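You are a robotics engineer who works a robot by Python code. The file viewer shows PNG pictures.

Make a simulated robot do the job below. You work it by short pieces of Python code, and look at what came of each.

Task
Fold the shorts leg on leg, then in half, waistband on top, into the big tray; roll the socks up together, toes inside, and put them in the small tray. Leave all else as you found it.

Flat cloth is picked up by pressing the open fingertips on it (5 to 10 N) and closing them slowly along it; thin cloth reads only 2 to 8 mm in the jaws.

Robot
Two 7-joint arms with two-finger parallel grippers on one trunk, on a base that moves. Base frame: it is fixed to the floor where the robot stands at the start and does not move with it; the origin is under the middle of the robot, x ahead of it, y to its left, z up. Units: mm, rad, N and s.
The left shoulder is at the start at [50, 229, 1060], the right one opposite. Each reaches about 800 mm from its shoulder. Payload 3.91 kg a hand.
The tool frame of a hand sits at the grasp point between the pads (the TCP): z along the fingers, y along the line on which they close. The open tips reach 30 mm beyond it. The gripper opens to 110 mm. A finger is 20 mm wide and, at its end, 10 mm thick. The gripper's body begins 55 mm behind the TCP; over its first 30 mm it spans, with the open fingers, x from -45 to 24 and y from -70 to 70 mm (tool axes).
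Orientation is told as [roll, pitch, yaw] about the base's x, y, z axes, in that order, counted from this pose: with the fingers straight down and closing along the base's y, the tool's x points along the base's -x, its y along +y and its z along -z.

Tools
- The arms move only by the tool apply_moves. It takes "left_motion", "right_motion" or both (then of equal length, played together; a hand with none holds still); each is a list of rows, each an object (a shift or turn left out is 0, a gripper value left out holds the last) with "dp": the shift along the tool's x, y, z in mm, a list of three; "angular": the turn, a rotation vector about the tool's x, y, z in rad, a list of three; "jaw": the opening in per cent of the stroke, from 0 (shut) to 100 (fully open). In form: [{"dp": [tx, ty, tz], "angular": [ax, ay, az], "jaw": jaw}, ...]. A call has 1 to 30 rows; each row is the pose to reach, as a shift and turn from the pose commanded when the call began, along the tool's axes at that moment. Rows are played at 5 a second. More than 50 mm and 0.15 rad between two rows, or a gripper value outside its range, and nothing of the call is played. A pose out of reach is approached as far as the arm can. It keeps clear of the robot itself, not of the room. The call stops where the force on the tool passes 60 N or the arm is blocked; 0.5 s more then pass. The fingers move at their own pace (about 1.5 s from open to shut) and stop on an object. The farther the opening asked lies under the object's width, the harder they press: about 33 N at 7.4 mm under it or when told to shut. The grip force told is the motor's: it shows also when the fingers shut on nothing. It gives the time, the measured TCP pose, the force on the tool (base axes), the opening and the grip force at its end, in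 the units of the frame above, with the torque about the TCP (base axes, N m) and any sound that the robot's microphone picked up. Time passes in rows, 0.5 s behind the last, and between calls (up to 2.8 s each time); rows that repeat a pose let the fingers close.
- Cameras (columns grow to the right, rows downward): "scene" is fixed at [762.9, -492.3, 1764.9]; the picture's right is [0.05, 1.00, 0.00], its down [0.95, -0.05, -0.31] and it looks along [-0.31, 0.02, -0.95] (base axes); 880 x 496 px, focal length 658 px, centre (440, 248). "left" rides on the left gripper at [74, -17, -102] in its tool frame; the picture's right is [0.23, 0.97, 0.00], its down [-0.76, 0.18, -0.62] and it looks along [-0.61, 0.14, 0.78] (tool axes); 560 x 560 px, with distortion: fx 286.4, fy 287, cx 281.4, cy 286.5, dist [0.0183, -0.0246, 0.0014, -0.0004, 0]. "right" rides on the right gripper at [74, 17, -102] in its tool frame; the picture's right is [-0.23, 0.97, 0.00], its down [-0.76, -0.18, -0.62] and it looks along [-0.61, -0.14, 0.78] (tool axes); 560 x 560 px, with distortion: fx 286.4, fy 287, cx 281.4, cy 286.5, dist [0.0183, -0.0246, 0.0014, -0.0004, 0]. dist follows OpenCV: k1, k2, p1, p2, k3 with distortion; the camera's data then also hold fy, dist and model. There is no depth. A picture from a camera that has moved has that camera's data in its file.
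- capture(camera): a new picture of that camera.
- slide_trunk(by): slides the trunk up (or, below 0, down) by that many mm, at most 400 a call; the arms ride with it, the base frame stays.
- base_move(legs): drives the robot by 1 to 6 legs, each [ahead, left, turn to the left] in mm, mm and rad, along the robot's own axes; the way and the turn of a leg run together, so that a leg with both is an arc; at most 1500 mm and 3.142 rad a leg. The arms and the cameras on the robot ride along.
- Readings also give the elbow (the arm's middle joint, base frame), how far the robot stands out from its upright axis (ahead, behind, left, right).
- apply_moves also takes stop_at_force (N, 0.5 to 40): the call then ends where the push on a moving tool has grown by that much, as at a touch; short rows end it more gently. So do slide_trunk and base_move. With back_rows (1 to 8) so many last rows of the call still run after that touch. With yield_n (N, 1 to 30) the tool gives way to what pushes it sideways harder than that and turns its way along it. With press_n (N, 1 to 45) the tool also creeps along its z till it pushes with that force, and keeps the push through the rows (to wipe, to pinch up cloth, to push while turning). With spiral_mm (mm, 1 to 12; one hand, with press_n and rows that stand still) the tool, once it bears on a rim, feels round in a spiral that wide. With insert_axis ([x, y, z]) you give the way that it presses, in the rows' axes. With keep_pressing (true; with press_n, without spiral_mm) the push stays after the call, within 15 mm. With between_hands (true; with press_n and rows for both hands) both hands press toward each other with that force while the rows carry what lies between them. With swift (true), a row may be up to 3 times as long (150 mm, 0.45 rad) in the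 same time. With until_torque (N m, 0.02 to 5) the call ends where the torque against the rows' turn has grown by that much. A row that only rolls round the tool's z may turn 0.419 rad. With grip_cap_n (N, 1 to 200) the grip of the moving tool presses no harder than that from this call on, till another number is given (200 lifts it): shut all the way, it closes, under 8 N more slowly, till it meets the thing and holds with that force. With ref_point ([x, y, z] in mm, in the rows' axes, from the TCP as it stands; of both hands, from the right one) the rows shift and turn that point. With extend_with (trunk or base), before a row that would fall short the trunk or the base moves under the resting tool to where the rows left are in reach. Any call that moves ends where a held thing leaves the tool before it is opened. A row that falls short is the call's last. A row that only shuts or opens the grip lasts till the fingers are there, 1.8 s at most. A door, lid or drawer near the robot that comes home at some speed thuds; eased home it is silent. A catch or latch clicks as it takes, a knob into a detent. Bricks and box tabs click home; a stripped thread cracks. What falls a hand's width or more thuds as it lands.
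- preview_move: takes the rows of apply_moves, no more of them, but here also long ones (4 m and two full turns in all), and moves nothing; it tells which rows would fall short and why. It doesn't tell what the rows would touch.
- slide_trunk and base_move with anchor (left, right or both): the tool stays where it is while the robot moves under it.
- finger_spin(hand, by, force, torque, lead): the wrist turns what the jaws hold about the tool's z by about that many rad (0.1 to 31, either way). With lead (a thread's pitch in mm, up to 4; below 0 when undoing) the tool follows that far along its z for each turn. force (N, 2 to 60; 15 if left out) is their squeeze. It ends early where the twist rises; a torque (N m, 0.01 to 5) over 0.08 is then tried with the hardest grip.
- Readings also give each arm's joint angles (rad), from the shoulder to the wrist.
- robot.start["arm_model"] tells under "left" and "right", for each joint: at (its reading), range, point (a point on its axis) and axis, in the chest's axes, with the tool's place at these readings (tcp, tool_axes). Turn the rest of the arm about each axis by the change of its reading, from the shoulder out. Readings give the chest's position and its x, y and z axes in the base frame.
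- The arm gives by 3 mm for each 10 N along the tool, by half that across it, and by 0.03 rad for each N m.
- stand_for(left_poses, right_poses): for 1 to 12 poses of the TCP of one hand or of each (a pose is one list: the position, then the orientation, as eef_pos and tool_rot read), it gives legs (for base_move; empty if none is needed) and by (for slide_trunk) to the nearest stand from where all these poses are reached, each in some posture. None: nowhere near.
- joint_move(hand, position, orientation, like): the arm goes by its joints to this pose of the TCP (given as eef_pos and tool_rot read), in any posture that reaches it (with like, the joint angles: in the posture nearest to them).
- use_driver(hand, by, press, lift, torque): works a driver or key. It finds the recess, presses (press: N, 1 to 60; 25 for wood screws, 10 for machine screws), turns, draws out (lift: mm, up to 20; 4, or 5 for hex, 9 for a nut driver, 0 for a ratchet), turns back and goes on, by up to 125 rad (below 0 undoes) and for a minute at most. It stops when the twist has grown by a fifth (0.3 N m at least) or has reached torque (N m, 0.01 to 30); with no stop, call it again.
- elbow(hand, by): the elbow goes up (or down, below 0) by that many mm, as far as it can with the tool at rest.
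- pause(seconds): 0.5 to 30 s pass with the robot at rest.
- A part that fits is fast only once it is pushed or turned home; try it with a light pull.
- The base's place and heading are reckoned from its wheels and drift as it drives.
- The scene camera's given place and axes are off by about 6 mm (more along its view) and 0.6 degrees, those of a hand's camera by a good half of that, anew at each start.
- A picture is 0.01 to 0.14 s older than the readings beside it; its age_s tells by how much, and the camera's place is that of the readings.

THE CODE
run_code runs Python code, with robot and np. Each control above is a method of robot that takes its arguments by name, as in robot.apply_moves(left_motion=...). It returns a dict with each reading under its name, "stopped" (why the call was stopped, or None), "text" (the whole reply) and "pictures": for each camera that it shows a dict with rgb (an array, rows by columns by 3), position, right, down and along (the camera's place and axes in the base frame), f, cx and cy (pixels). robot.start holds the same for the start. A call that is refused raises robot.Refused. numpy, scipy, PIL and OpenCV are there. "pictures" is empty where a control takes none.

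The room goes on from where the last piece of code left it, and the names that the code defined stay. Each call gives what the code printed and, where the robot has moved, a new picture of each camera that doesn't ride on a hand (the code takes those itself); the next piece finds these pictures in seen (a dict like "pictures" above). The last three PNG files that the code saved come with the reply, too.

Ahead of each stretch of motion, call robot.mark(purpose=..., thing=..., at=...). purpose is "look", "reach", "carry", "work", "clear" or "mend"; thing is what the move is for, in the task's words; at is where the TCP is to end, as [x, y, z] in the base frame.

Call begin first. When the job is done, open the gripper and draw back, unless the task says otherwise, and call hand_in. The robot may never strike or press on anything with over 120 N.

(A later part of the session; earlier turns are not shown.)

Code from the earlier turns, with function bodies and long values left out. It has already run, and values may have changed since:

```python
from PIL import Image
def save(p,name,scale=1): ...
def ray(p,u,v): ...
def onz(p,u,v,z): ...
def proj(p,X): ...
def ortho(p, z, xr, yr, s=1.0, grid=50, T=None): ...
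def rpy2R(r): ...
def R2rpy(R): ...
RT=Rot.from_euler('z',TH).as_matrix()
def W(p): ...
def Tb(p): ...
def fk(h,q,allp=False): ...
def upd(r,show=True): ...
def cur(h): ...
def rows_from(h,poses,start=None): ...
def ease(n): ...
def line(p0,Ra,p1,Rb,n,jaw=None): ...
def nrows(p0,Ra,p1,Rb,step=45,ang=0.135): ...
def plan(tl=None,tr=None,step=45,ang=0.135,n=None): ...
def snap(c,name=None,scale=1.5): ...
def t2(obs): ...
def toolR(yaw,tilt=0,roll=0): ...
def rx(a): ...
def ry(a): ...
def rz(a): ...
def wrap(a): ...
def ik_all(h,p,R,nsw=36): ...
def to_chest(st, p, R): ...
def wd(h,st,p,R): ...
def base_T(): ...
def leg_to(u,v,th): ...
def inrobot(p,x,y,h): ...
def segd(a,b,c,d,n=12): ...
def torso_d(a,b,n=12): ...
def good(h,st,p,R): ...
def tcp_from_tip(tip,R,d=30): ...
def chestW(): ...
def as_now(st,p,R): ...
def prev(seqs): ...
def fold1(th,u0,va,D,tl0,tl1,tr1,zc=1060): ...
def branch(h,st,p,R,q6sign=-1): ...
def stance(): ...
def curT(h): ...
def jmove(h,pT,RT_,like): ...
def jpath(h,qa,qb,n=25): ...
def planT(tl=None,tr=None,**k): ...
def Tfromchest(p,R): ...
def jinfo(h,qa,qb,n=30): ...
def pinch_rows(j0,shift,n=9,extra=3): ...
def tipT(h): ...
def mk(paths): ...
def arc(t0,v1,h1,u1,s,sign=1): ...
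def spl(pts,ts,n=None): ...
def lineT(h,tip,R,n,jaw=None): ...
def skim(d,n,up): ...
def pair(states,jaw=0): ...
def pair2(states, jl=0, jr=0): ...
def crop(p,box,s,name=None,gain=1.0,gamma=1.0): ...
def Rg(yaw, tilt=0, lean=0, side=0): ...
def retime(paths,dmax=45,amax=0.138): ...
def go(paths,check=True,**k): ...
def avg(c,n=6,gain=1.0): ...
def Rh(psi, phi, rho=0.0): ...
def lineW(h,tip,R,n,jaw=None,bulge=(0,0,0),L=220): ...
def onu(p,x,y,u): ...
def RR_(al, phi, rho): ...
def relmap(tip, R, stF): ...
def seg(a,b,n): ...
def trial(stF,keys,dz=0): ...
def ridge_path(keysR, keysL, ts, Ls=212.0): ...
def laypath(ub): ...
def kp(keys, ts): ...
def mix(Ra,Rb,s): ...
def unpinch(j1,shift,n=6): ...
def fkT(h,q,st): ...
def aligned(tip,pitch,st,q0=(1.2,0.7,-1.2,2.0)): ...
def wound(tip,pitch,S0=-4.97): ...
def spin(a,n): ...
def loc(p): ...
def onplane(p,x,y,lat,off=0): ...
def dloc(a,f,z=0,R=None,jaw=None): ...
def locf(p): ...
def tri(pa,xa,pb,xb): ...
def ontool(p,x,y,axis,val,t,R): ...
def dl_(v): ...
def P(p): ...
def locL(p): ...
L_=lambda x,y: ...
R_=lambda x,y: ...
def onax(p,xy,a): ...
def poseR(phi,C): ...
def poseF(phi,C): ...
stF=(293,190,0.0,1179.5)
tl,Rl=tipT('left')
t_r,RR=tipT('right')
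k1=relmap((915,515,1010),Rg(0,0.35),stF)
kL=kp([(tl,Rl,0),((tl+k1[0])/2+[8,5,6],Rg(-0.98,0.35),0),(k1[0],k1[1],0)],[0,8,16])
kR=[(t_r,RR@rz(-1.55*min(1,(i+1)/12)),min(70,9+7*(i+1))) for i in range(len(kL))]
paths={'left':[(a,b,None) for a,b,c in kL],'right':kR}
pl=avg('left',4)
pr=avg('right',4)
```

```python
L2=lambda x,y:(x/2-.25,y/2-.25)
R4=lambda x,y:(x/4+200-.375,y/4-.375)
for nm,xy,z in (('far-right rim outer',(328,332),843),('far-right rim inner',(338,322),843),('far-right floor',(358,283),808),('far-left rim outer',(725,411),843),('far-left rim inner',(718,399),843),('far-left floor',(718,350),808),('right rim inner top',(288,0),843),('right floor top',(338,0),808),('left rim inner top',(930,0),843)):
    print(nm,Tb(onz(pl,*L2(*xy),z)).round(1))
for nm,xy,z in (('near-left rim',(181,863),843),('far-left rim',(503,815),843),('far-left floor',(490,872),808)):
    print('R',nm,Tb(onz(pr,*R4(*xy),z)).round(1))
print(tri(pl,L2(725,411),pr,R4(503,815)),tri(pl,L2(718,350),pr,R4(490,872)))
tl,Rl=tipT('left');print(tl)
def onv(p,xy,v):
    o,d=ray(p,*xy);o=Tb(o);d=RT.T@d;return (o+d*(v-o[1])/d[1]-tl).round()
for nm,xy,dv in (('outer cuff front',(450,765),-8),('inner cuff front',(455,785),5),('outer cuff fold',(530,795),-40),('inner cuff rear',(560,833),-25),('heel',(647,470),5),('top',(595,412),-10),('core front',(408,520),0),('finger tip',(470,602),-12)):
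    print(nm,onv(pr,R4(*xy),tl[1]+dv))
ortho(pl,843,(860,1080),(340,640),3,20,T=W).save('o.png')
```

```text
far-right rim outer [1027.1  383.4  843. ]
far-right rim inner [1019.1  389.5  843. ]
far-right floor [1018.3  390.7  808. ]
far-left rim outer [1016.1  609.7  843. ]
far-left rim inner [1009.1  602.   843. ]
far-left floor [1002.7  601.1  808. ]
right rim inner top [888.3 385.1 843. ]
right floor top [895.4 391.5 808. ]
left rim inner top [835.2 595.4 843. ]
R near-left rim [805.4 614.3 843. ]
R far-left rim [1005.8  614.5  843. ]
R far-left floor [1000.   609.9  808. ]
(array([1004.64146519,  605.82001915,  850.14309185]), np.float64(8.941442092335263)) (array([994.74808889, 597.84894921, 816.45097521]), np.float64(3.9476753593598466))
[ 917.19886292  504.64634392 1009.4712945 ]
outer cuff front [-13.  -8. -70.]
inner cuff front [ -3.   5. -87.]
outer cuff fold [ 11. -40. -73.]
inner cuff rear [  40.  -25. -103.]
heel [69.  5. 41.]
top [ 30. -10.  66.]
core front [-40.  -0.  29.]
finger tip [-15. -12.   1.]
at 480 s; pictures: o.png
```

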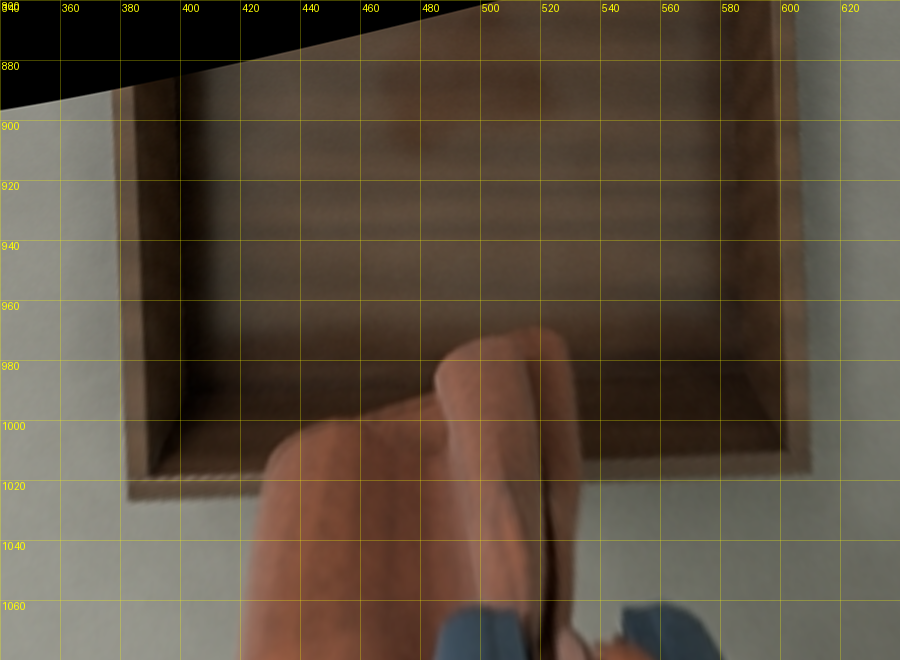

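```python
YW=0.034
def poseT(phi,C):
    R=rz(YW)@Rg(0,0.35,0,-phi);dn=rz(YW)@rx(-phi)@np.array([0,0,-1.]);return np.array(C,float)+27*dn,R
t6,R6=poseT(0.55,(906,432,850))
for nm,pt in (('body',(24,70,-85)),('body',(-45,70,-85)),('body',(24,-70,-85)),('cam',(94,3,-112)),('cam',(94,-37,-112)),('low finger',(10,16,0)),('up finger',(10,-16,0))):
    print(nm,(t6+R6@np.array(pt,float)).round())
tl,Rl=tipT('left')
K=[(tl,Rl,0)]+[(*poseT(p,C),0) for p,C in ((-0.12,(909,550,960)),(-0.2,(907,532,915)),(-0.15,(906,497,893)),(0.02,(906,463,878)))]
rows=[(a,b,None) for a,b,c in kp(K,[0,5,9,13,17])]
for a,b,c in rows: print(a.round(),end=' ')
robot.mark(purpose='carry',thing='socks',at=W(tcp_from_tip(t6,R6)).tolist())
r=go({'left':rows})
pl=avg('left',3);pr=avg('right',3)
crop(pl,(80,0,480,360),3,'l.png',1.6,0.7);crop(pr,(200,100,420,300),5,'r.png',1.3,0.8)
```

```text
body [852. 513. 851.]
body [916. 528. 872.]
body [856. 394. 925.]
cam [778. 454. 888.]
cam [780. 420. 909.]
low finger [897. 429. 816.]
up finger [898. 402. 832.]
[916. 515. 998.] [914. 528. 982.] [912. 540. 965.] [910. 550. 948.] [909. 553. 933.] [908. 552. 920.] [908. 548. 908.] [907. 543. 897.] [907. 537. 889.] [906. 530. 882.] [906. 521. 876.] [906. 511. 871.] [906. 501. 866.] [906. 490. 861.] [906. 478. 857.] [906. 468. 853.] [906. 462. 851.] t 483.7 stopped None
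  left T [895.8 462.1 878.9] rpyT [-0.021 -0.346  0.041] F [-0.6 -0.5 -0.5] w 11.6 g 8.6 q [1.477, 0.754, -1.817, 1.337, 1.353, -0.969, 0.721] elbT [ 582.  605. 1151.]
  right T [ 705.6  141.3 1080.3] rpyT [ 1.29   1.293 -0.63 ] F [-2.6 -0.6 -0.1] w 77.2 g 0.0 q [1.239, 1.038, -1.513, 2.238, 2.037, 0.0, 2.135] elbT [ 516. -309. 1123.]
  chestT [ 297.4  175.5 1178.7] base [342.8, 35.8, -0.423] out [620.0, 300.0, 490.0, 540.0]
at 488 s; pictures: scene, l.png, r.png
```

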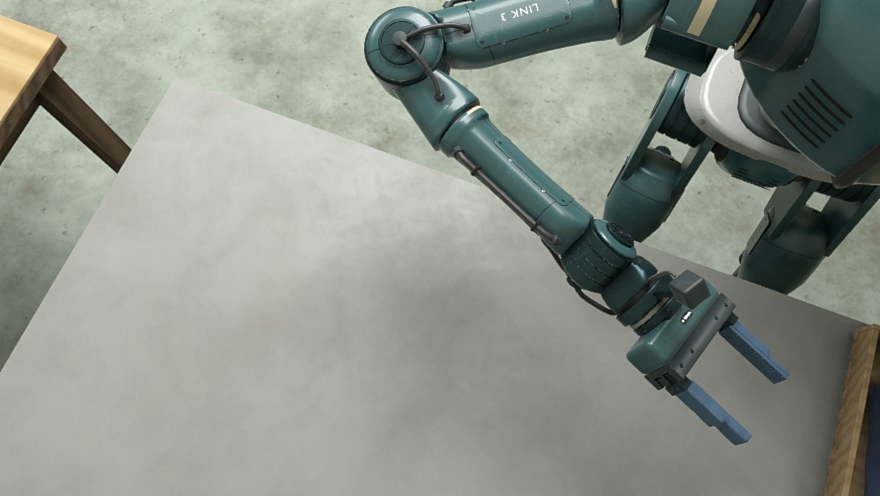

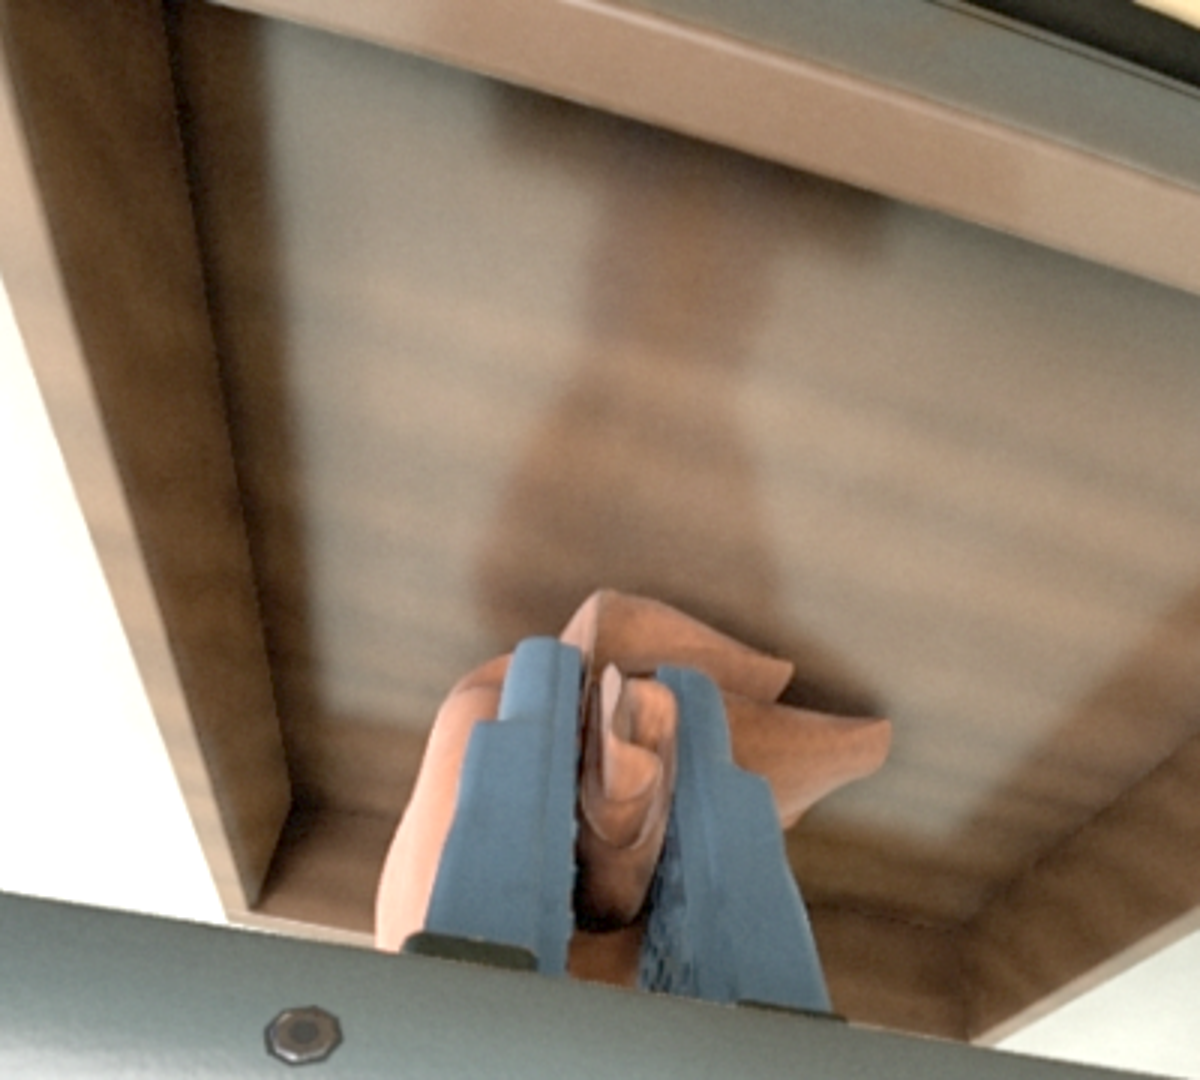

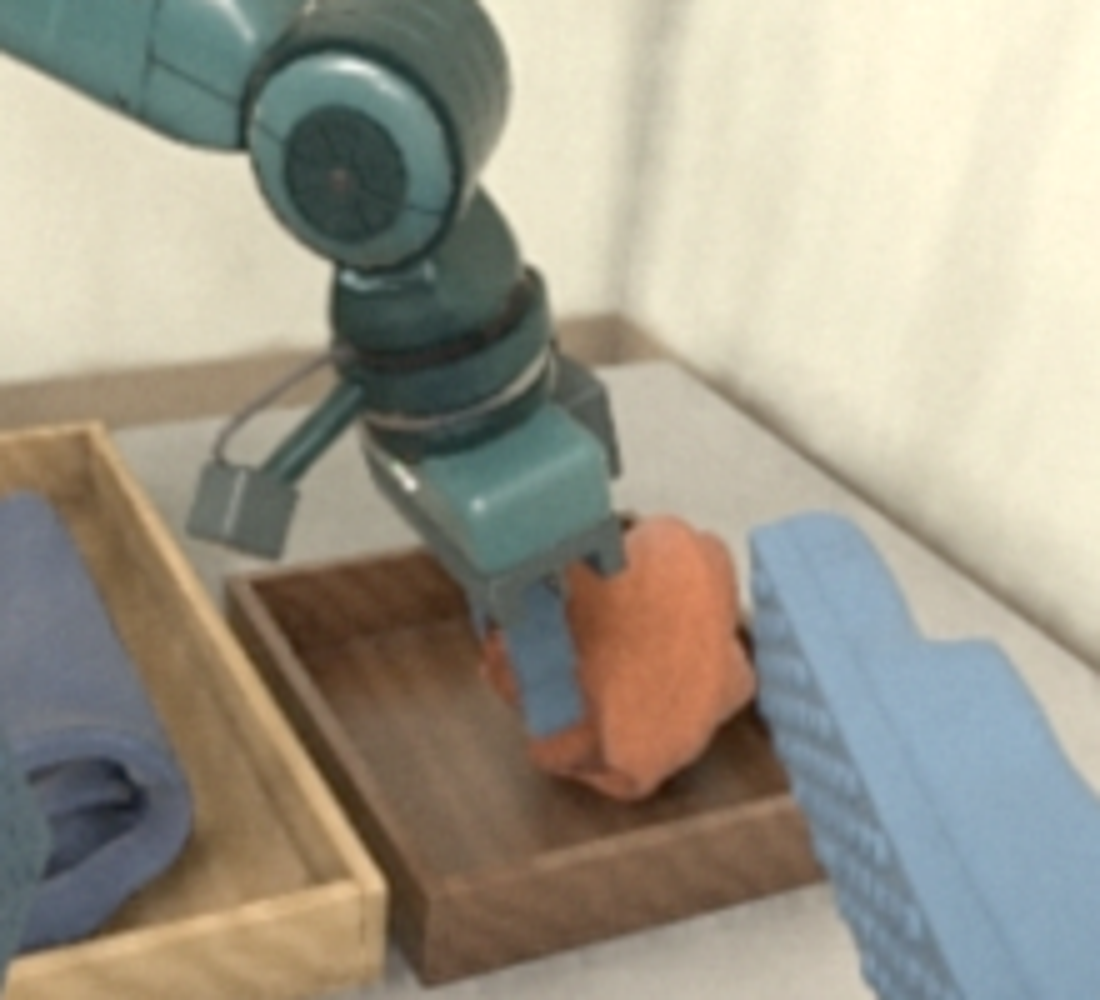

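```python
L3=lambda x,y:(x/3+80-.33,y/3-.33)
print(tipT('left')[0].round(1))
for nm,xy,zs in (('outer cuff end',(793,665),(810,820)),('inner cuff end',(888,722),(810,820)),('inner cuff rear',(785,828),(810,820)),('fold',(603,590),(815,825)),('bulge low',(450,695),(820,835)),('bulge',(378,900),(860,880)),('wall floor a',(290,805),(808,)),('wall floor b',(170,20),(808,)),('wall floor c',(240,500),(808,)),('rim in a',(255,908),(843,)),('rim in b',(100,450),(843,)),('far-left floor',(962,930),(808,)),('near rim in',(900,200),(843,)),('near rim in2',(300,20),(843,))):
    print(nm,[Tb(onz(pl,*L3(*xy),z)).round().tolist() for z in zs])
```

```text
[906.  461.9 850.7]
outer cuff end [[917.0, 504.0, 810.0], [908.0, 499.0, 820.0]]
inner cuff end [[926.0, 532.0, 810.0], [917.0, 525.0, 820.0]]
inner cuff rear [[974.0, 528.0, 810.0], [961.0, 522.0, 820.0]]
fold [[907.0, 459.0, 815.0], [898.0, 458.0, 825.0]]
bulge low [[942.0, 433.0, 820.0], [925.0, 434.0, 835.0]]
bulge [[968.0, 427.0, 860.0], [929.0, 431.0, 880.0]]
wall floor a [[1020.0, 390.0, 808.0]]
wall floor b [[842.0, 385.0, 808.0]]
wall floor c [[915.0, 387.0, 808.0]]
rim in a [[1020.0, 391.0, 843.0]]
rim in b [[882.0, 382.0, 843.0]]
far-left floor [[1008.0, 604.0, 808.0]]
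near rim in [[825.0, 473.0, 843.0]]
near rim in2 [[827.0, 412.0, 843.0]]
at 488 s; pictures: none, as the robot has not moved
```

```python
tl,Rl=tipT('left')
K=[(tl,Rl,0)]+[(*poseT(p,C),0) for p,C in ((0.32,(906,442,864)),(0.7,(906,426,851)))]
rows=[(a,b,None) for a,b,c in kp(K,[0,4,9])]
r=go({'left':rows},stop_at_force=5)
print(tipT('left')[0].round(1))
pl=avg('left',3);pr=avg('right',3)
crop(pl,(80,0,480,360),3,'l.png',1.6,0.7);crop(pr,(200,100,420,300),5,'r.png',1.3,0.8)
```

```text
t 494.8 stopped None
  left T [895.8 427.  852.9] rpyT [-0.726 -0.272  0.265] F [-0.5 -0.3 -0.1] w 11.6 g 8.7 q [1.11, 0.812, -1.414, 1.157, 2.028, -0.752, 0.129] elbT [ 550.  617. 1080.]
  right T [ 705.6  141.3 1080.3] rpyT [ 1.29   1.293 -0.63 ] F [-2.4 -0.8  0. ] w 77.2 g 0.1 q [1.239, 1.038, -1.513, 2.238, 2.037, 0.0, 2.135] elbT [ 516. -309. 1123.]
  chestT [ 297.3  175.6 1178.7] base [342.8, 35.8, -0.422] out [620.0, 300.0, 500.0, 540.0]
[906.8 409.3 831.3]
at 495 s; pictures: scene, l.png, r.png
```

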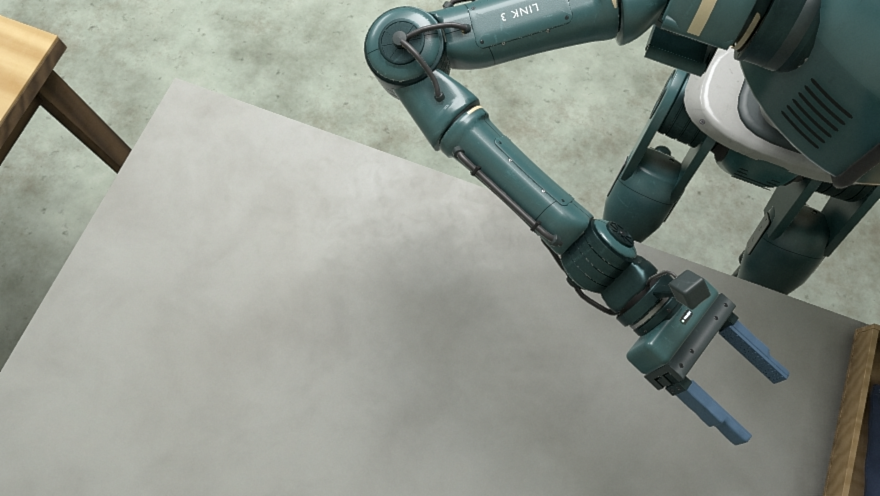

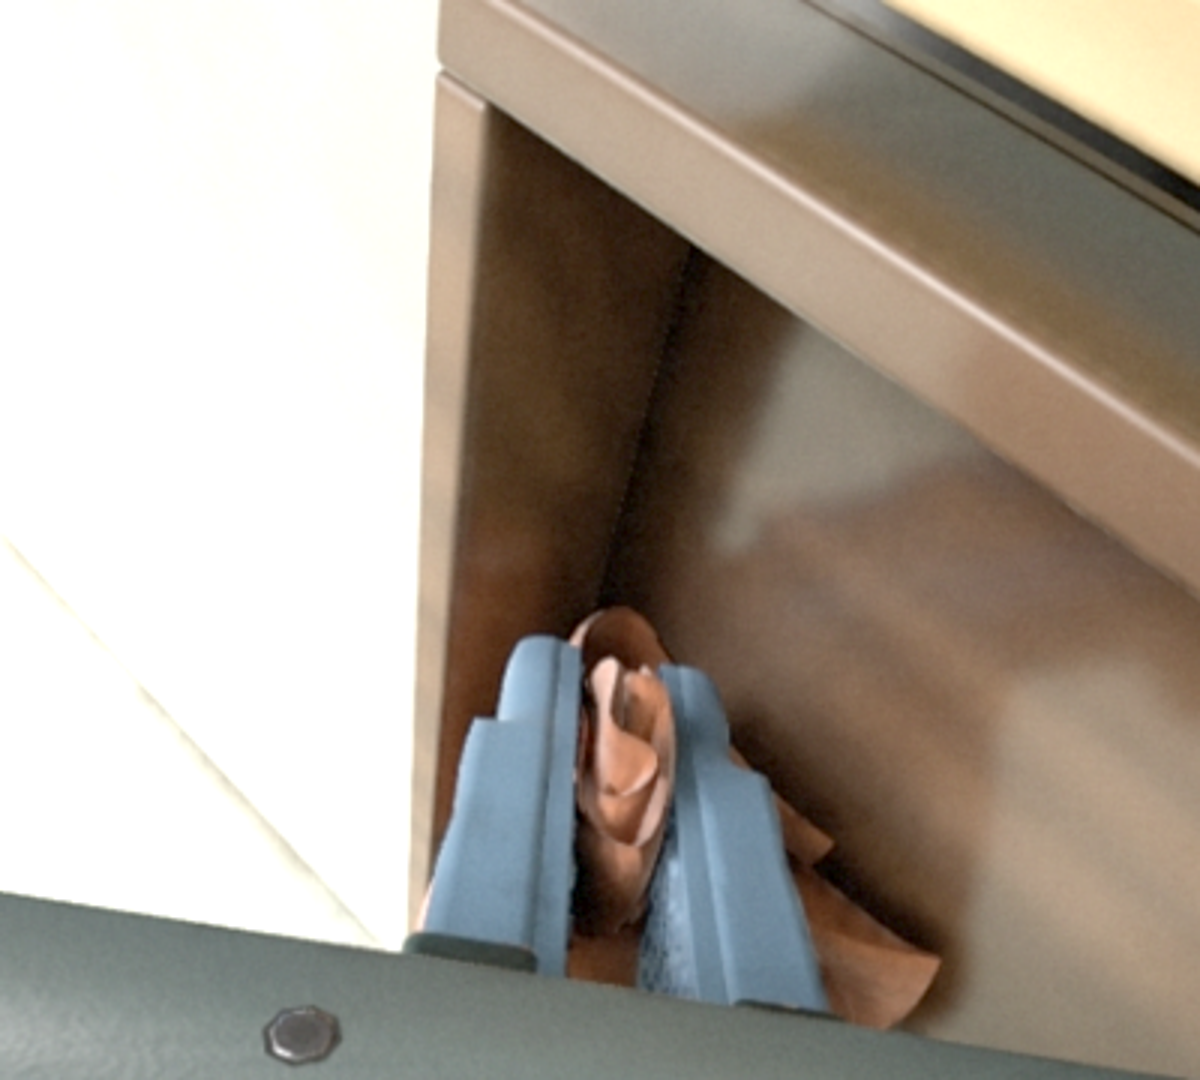

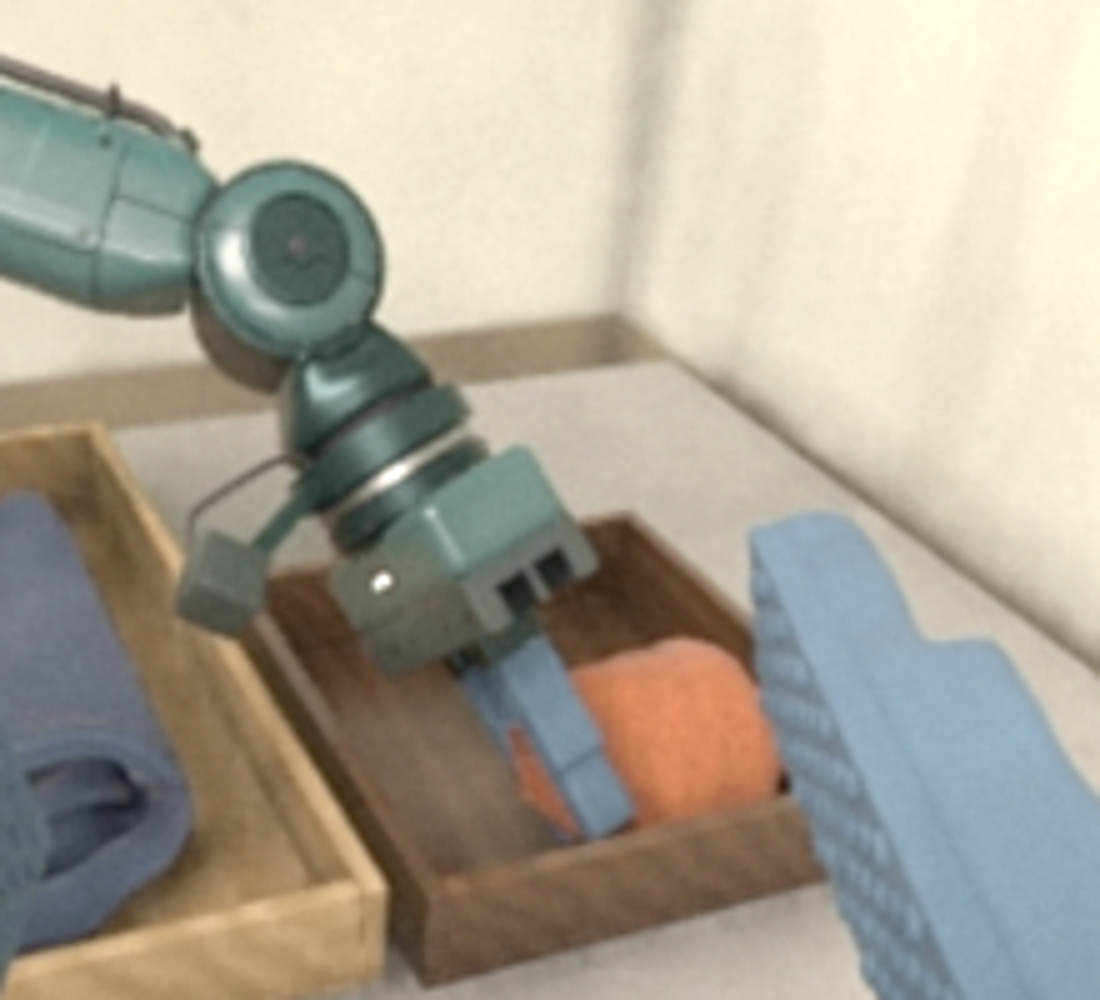

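```python
tl,Rl=tipT('left')
robot.mark(purpose='clear',thing='socks',at=W([850,500,990]).tolist())
rows=[{'dp':[0,-y,-z],'jaw':j} for y,z,j in ((1.5,0,15),(3.5,1,20),(5,3,25),(6.5,6,30),(7,10,36),(7,15,42))]
r=upd(robot.apply_moves(left_motion=rows))
pl=avg('left',3);pr=avg('right',3)
crop(pl,(80,0,480,360),3,'l.png',1.6,0.7);crop(pr,(200,100,420,300),5,'r.png',1.3,0.8)
```

```text
t 496.9 stopped None
  left T [889.8 430.1 867.8] rpyT [-0.733 -0.265  0.269] F [ 0.  -0.5 -0.4] w 46.6 g 0.1 q [1.143, 0.852, -1.443, 1.211, 2.044, -0.752, 0.155] elbT [ 545.  626. 1091.]
  right T [ 705.4  141.4 1080.4] rpyT [ 1.29   1.293 -0.629] F [-2.5 -0.5  0. ] w 77.2 g 0.0 q [1.229, 1.037, -1.506, 2.236, 2.035, -0.002, 2.131] elbT [ 516. -309. 1122.]
  chestT [ 297.1  175.7 1180. ] base [342.8, 35.8, -0.423] out [610.0, 300.0, 510.0, 540.0]
at 498 s; pictures: scene, l.png, r.png
```

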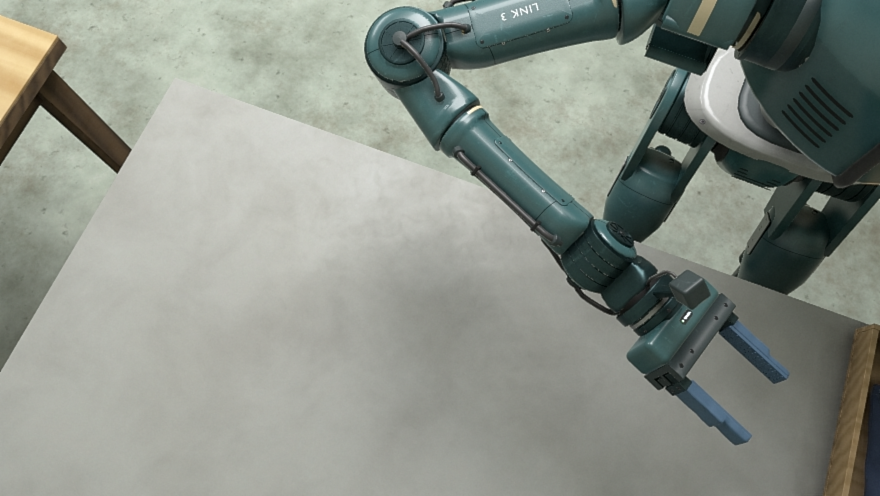

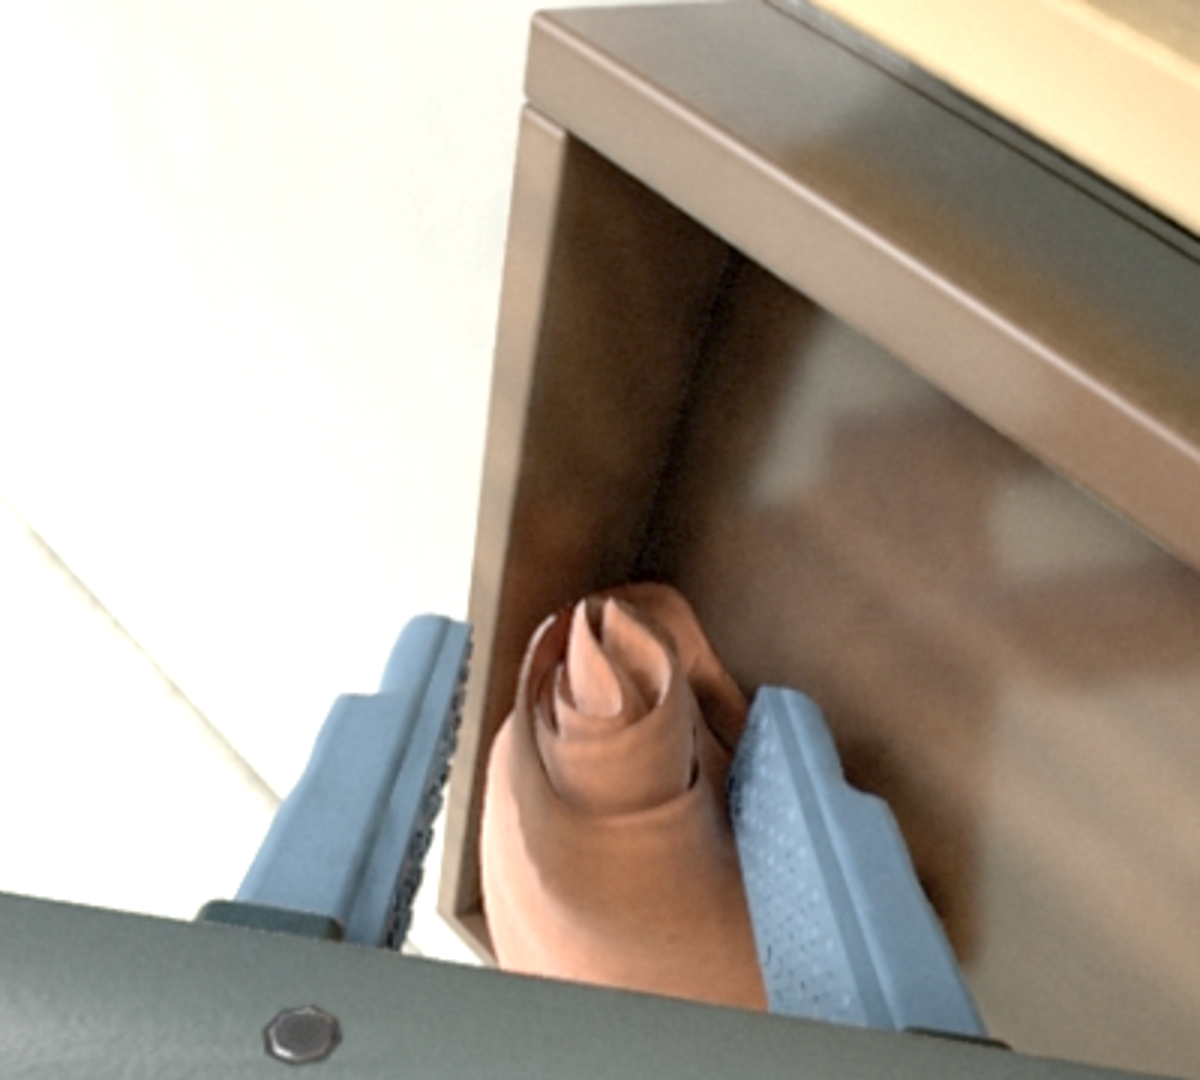

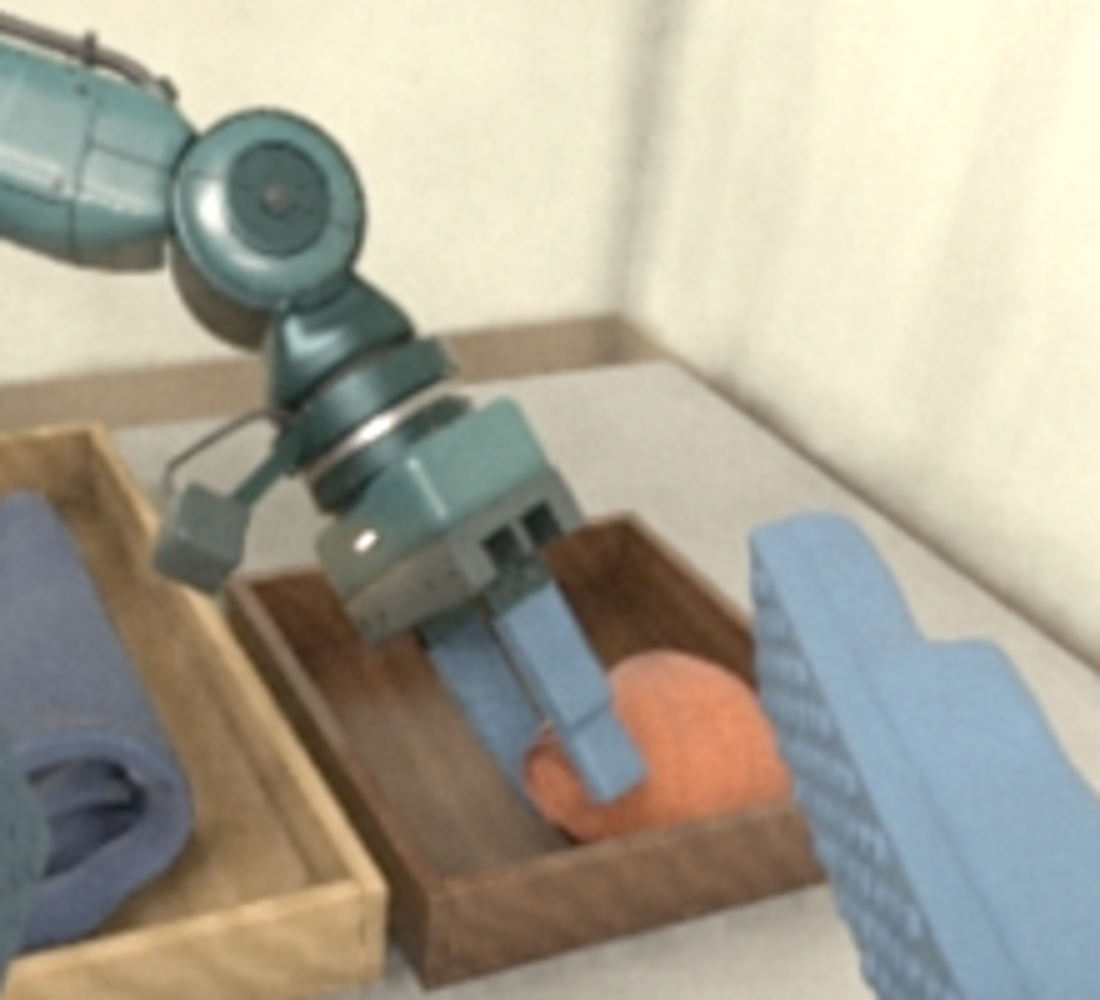

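```python
tl,Rl=tipT('left')
tE=np.array([865,450,965.]);RE=Rg(0.03,0.35)
robot.mark(purpose='clear',thing='socks',at=W(tcp_from_tip(tE,RE)).tolist())
K=[(tl,Rl,42),(tl-28*Rl[:,2]+[-6,0,0],Rl,55),(tl-70*Rl[:,2]+[-10,-10,10],mix(Rl,RE,0.35),80),(tE,RE,100)]
r=go({'left':kp(K,[0,3,6,11])},grip_cap_n=200)
pl=avg('left',5);pr=avg('right',5)
crop(pl,(110,0,450,280),4,'l.png',1.5,0.7);crop(pr,(200,150,420,310),5,'r.png',1.3,0.8)
```

```text
t 500.4 stopped None
  left T [854.5 449.5 993.1] rpyT [ 0.004 -0.356  0.032] F [-0.4  0.  -0.3] w 108.8 g 0.2 q [1.627, 0.892, -1.677, 1.644, 1.339, -1.258, 0.826] elbT [ 554.  635. 1190.]
  right T [ 705.5  141.4 1080.3] rpyT [ 1.29   1.293 -0.629] F [-2.5 -0.5  0.1] w 77.2 g 0.1 q [1.223, 1.037, -1.503, 2.236, 2.033, -0.003, 2.131] elbT [ 516. -309. 1122.]
  chestT [ 297.5  175.6 1180.7] base [342.8, 35.8, -0.423] out [580.0, 300.0, 520.0, 540.0]
at 500 s; pictures: scene, l.png, r.png
```

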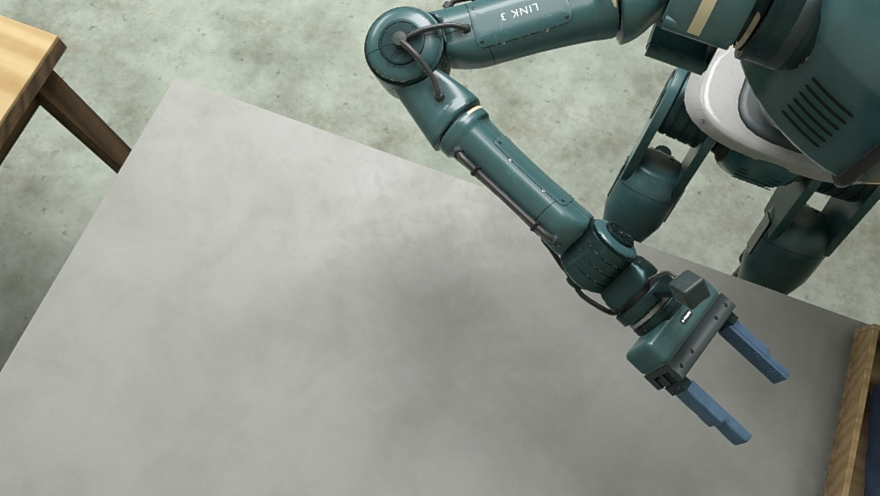

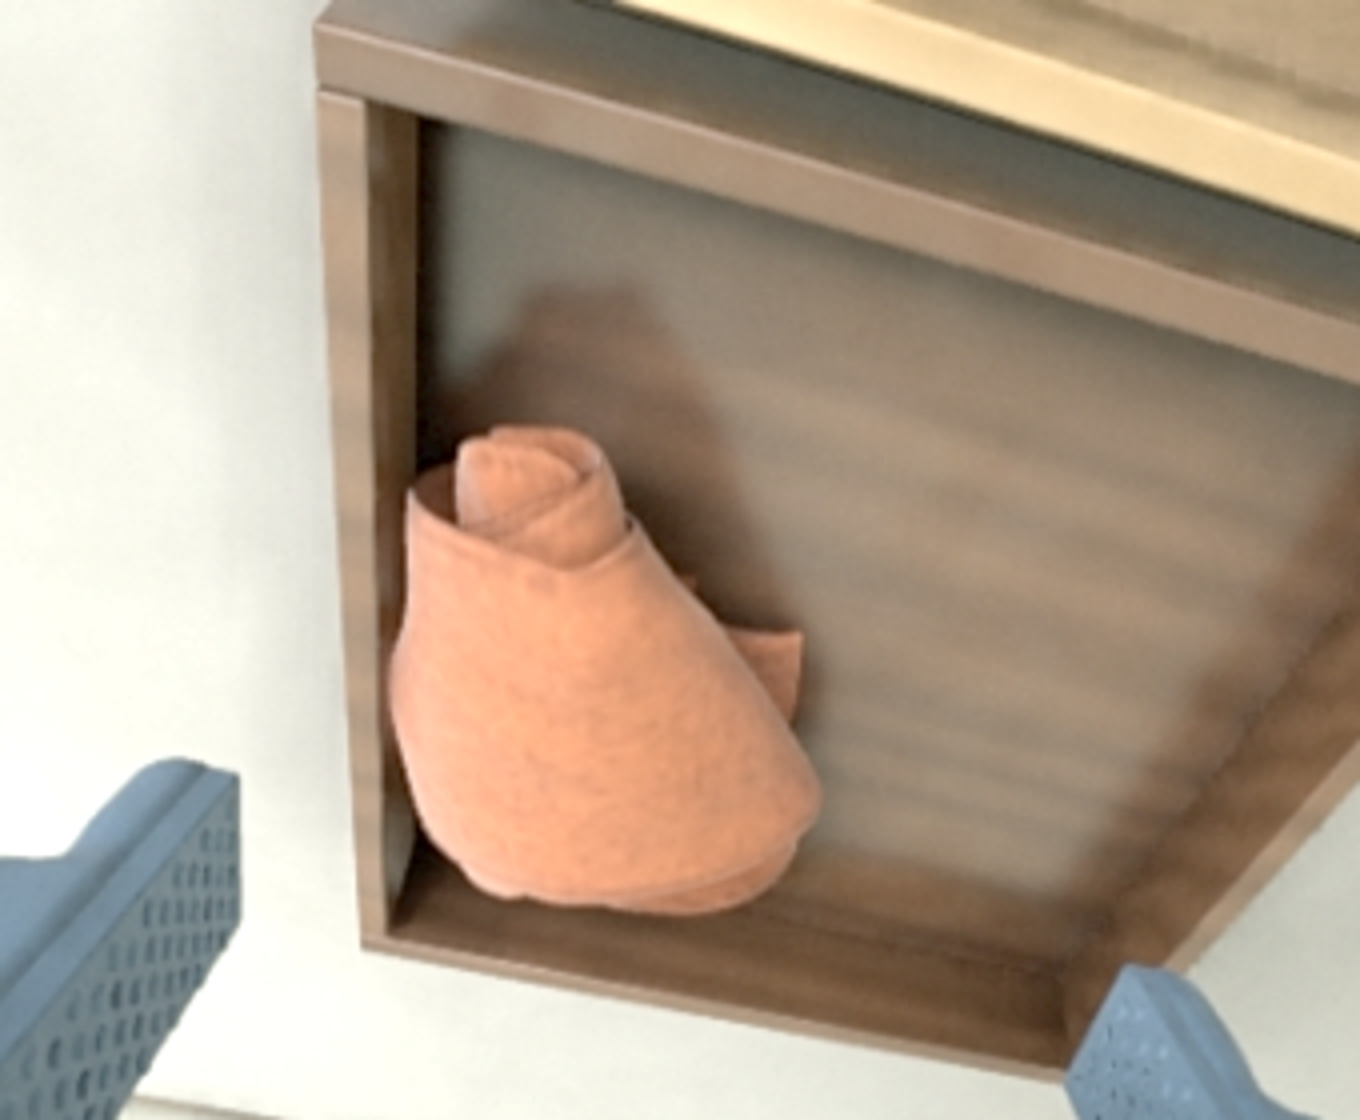

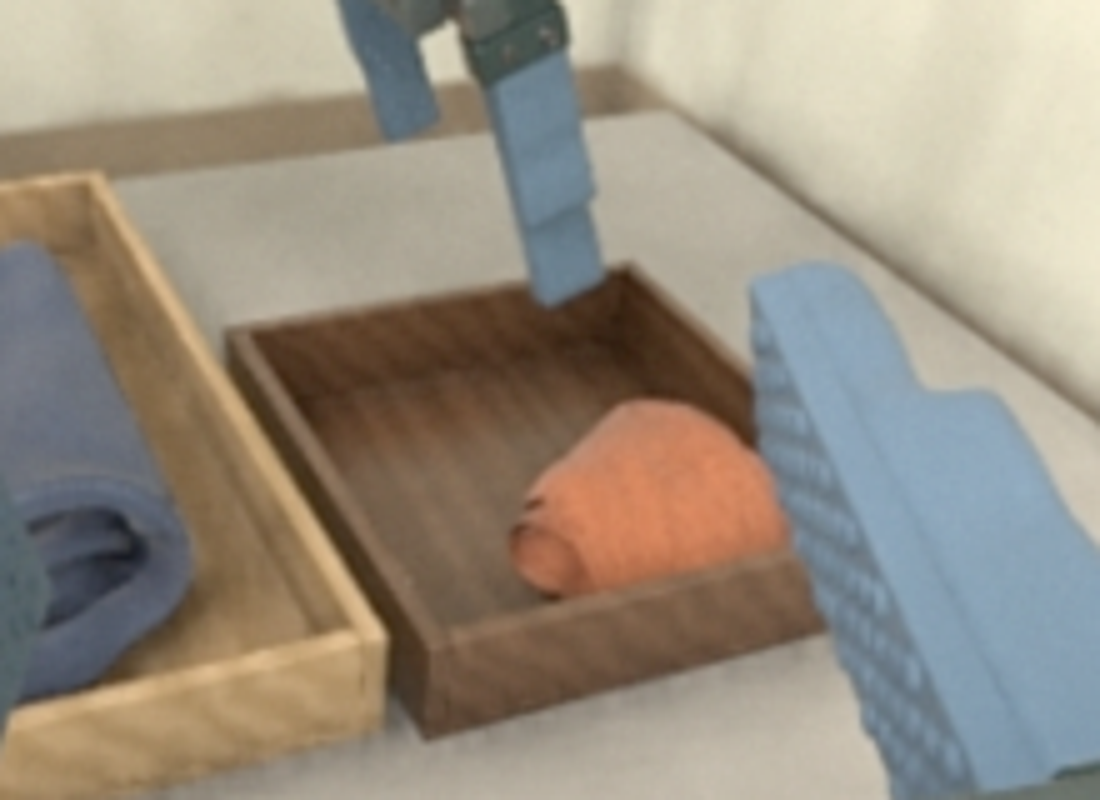

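```python
plA=pl
r=upd(robot.pause(seconds=12),False)
pl=avg('left',6);pr=avg('right',6)
a=crop(plA,(180,80,340,250),4,None,1.5,0.7);b=crop(pl,(180,80,340,250),4,None,1.5,0.7)
im=Image.new('RGB',(a.width*2,a.height));im.paste(a,(0,0));im.paste(b,(a.width,0));im.save('l.png')
ortho(pl,835,(810,1040),(360,620),4,20,T=W).save('o.png')
save(pr,'r.png',2)
```

```text
at 512 s; pictures: scene, l.png, o.png, r.png
```

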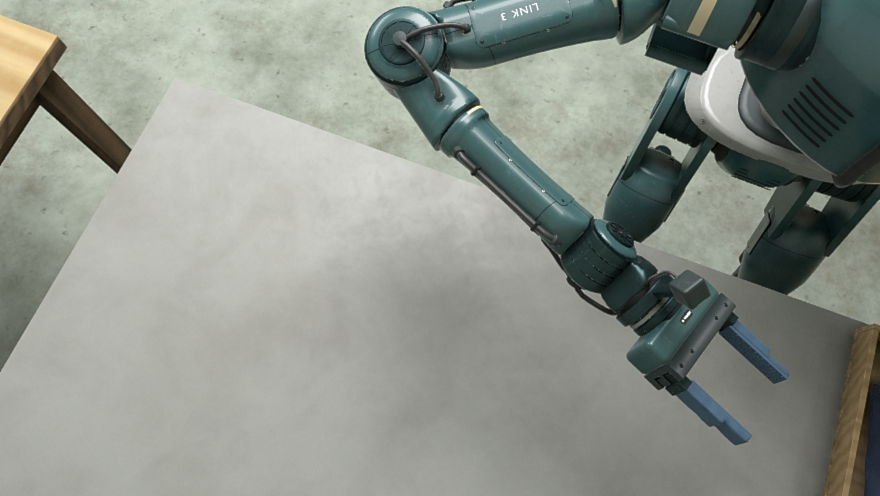

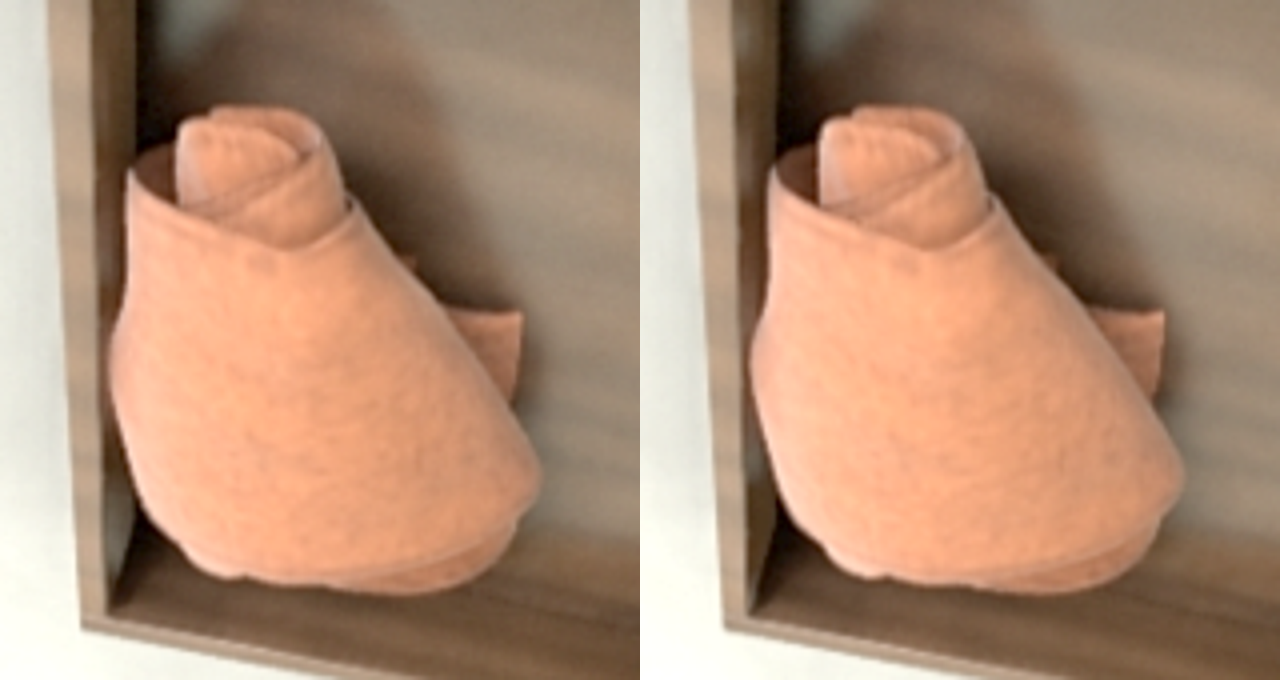

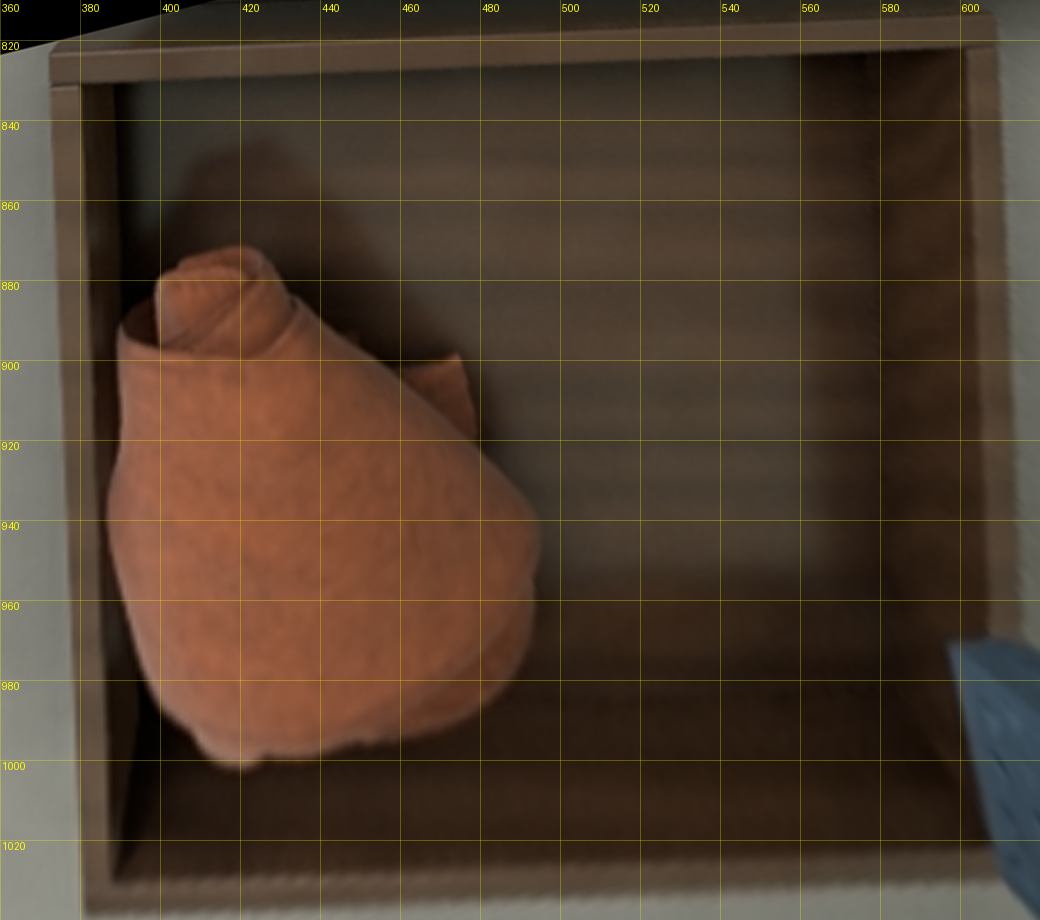

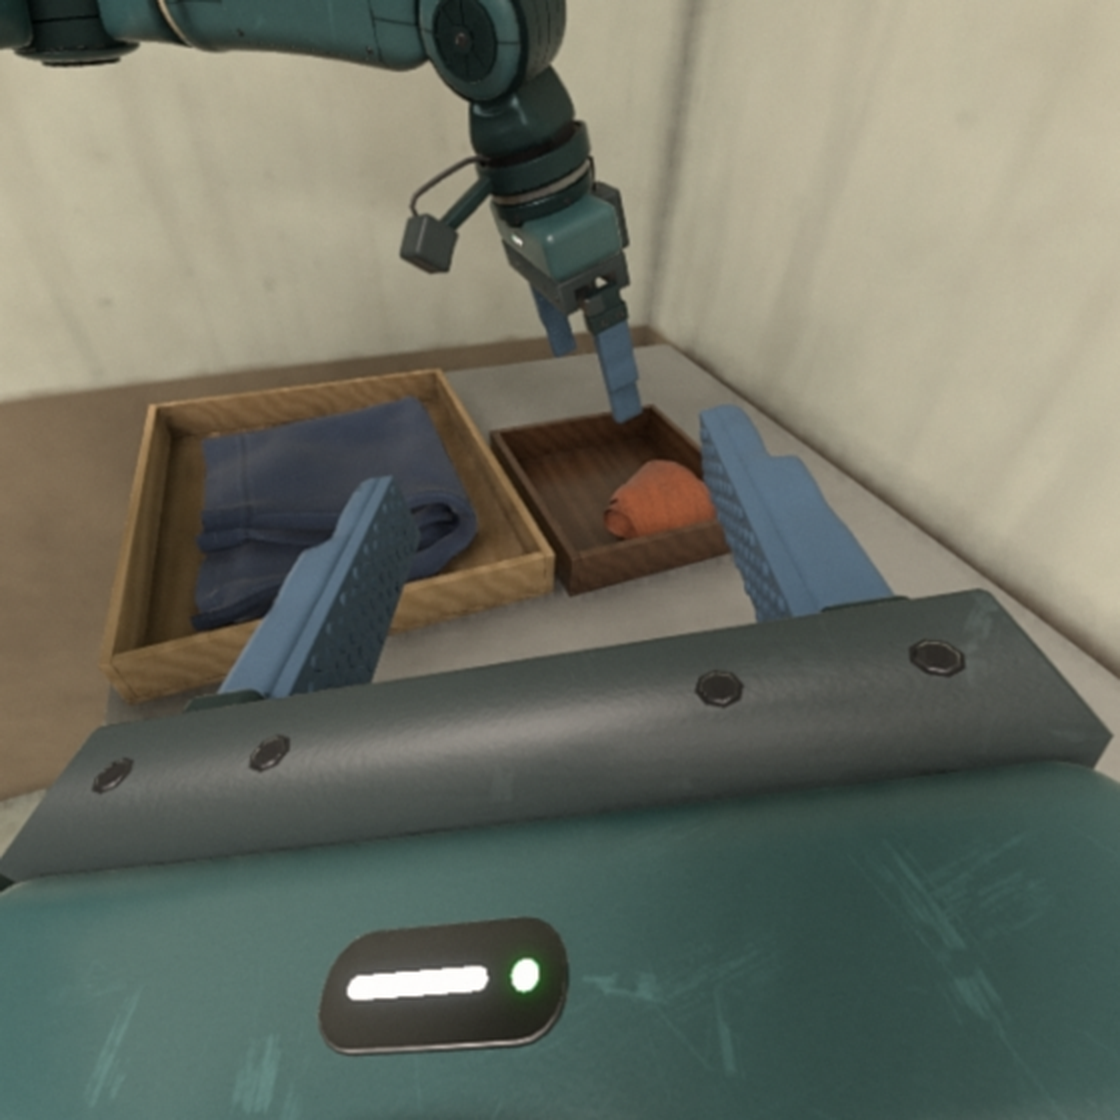

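```python
tl,Rl=tipT('left')
tE=np.array([665,500,1070.]);RE=Rg(0.03,0.25)
robot.mark(purpose='clear',thing='socks',at=W(tcp_from_tip(tE,RE)).tolist())
r=go({'left':kp([(tl,Rl,100),((tl+tE)/2+[0,0,15],mix(Rl,RE,0.5),100),(tE,RE,100)],[0,4,8])})
pl=avg('left',5);pr=avg('right',5)
crop(pl,(0,0,560,400),2,'l.png',1.5,0.8);crop(pr,(30,160,400,370),3,'r.png',1.4,0.8)
```

```text
t 514.4 stopped None
  left T [ 658.1  501.3 1100. ] rpyT [ 0.002 -0.248  0.024] F [-0.3 -0.1 -0.3] w 108.8 g 0.0 q [1.908, 1.408, -1.531, 2.244, 1.658, -1.665, 0.859] elbT [ 410.  708. 1204.]
  right T [ 705.6  141.3 1080.3] rpyT [ 1.291  1.293 -0.629] F [-2.4 -0.5  0. ] w 77.2 g 0.0 q [1.229, 1.037, -1.506, 2.236, 2.033, -0.002, 2.131] elbT [ 516. -309. 1122.]
  chestT [ 297.4  175.5 1179.8] base [342.8, 35.8, -0.423] out [470.0, 300.0, 590.0, 540.0]
at 514 s; pictures: scene, l.png, r.png
```

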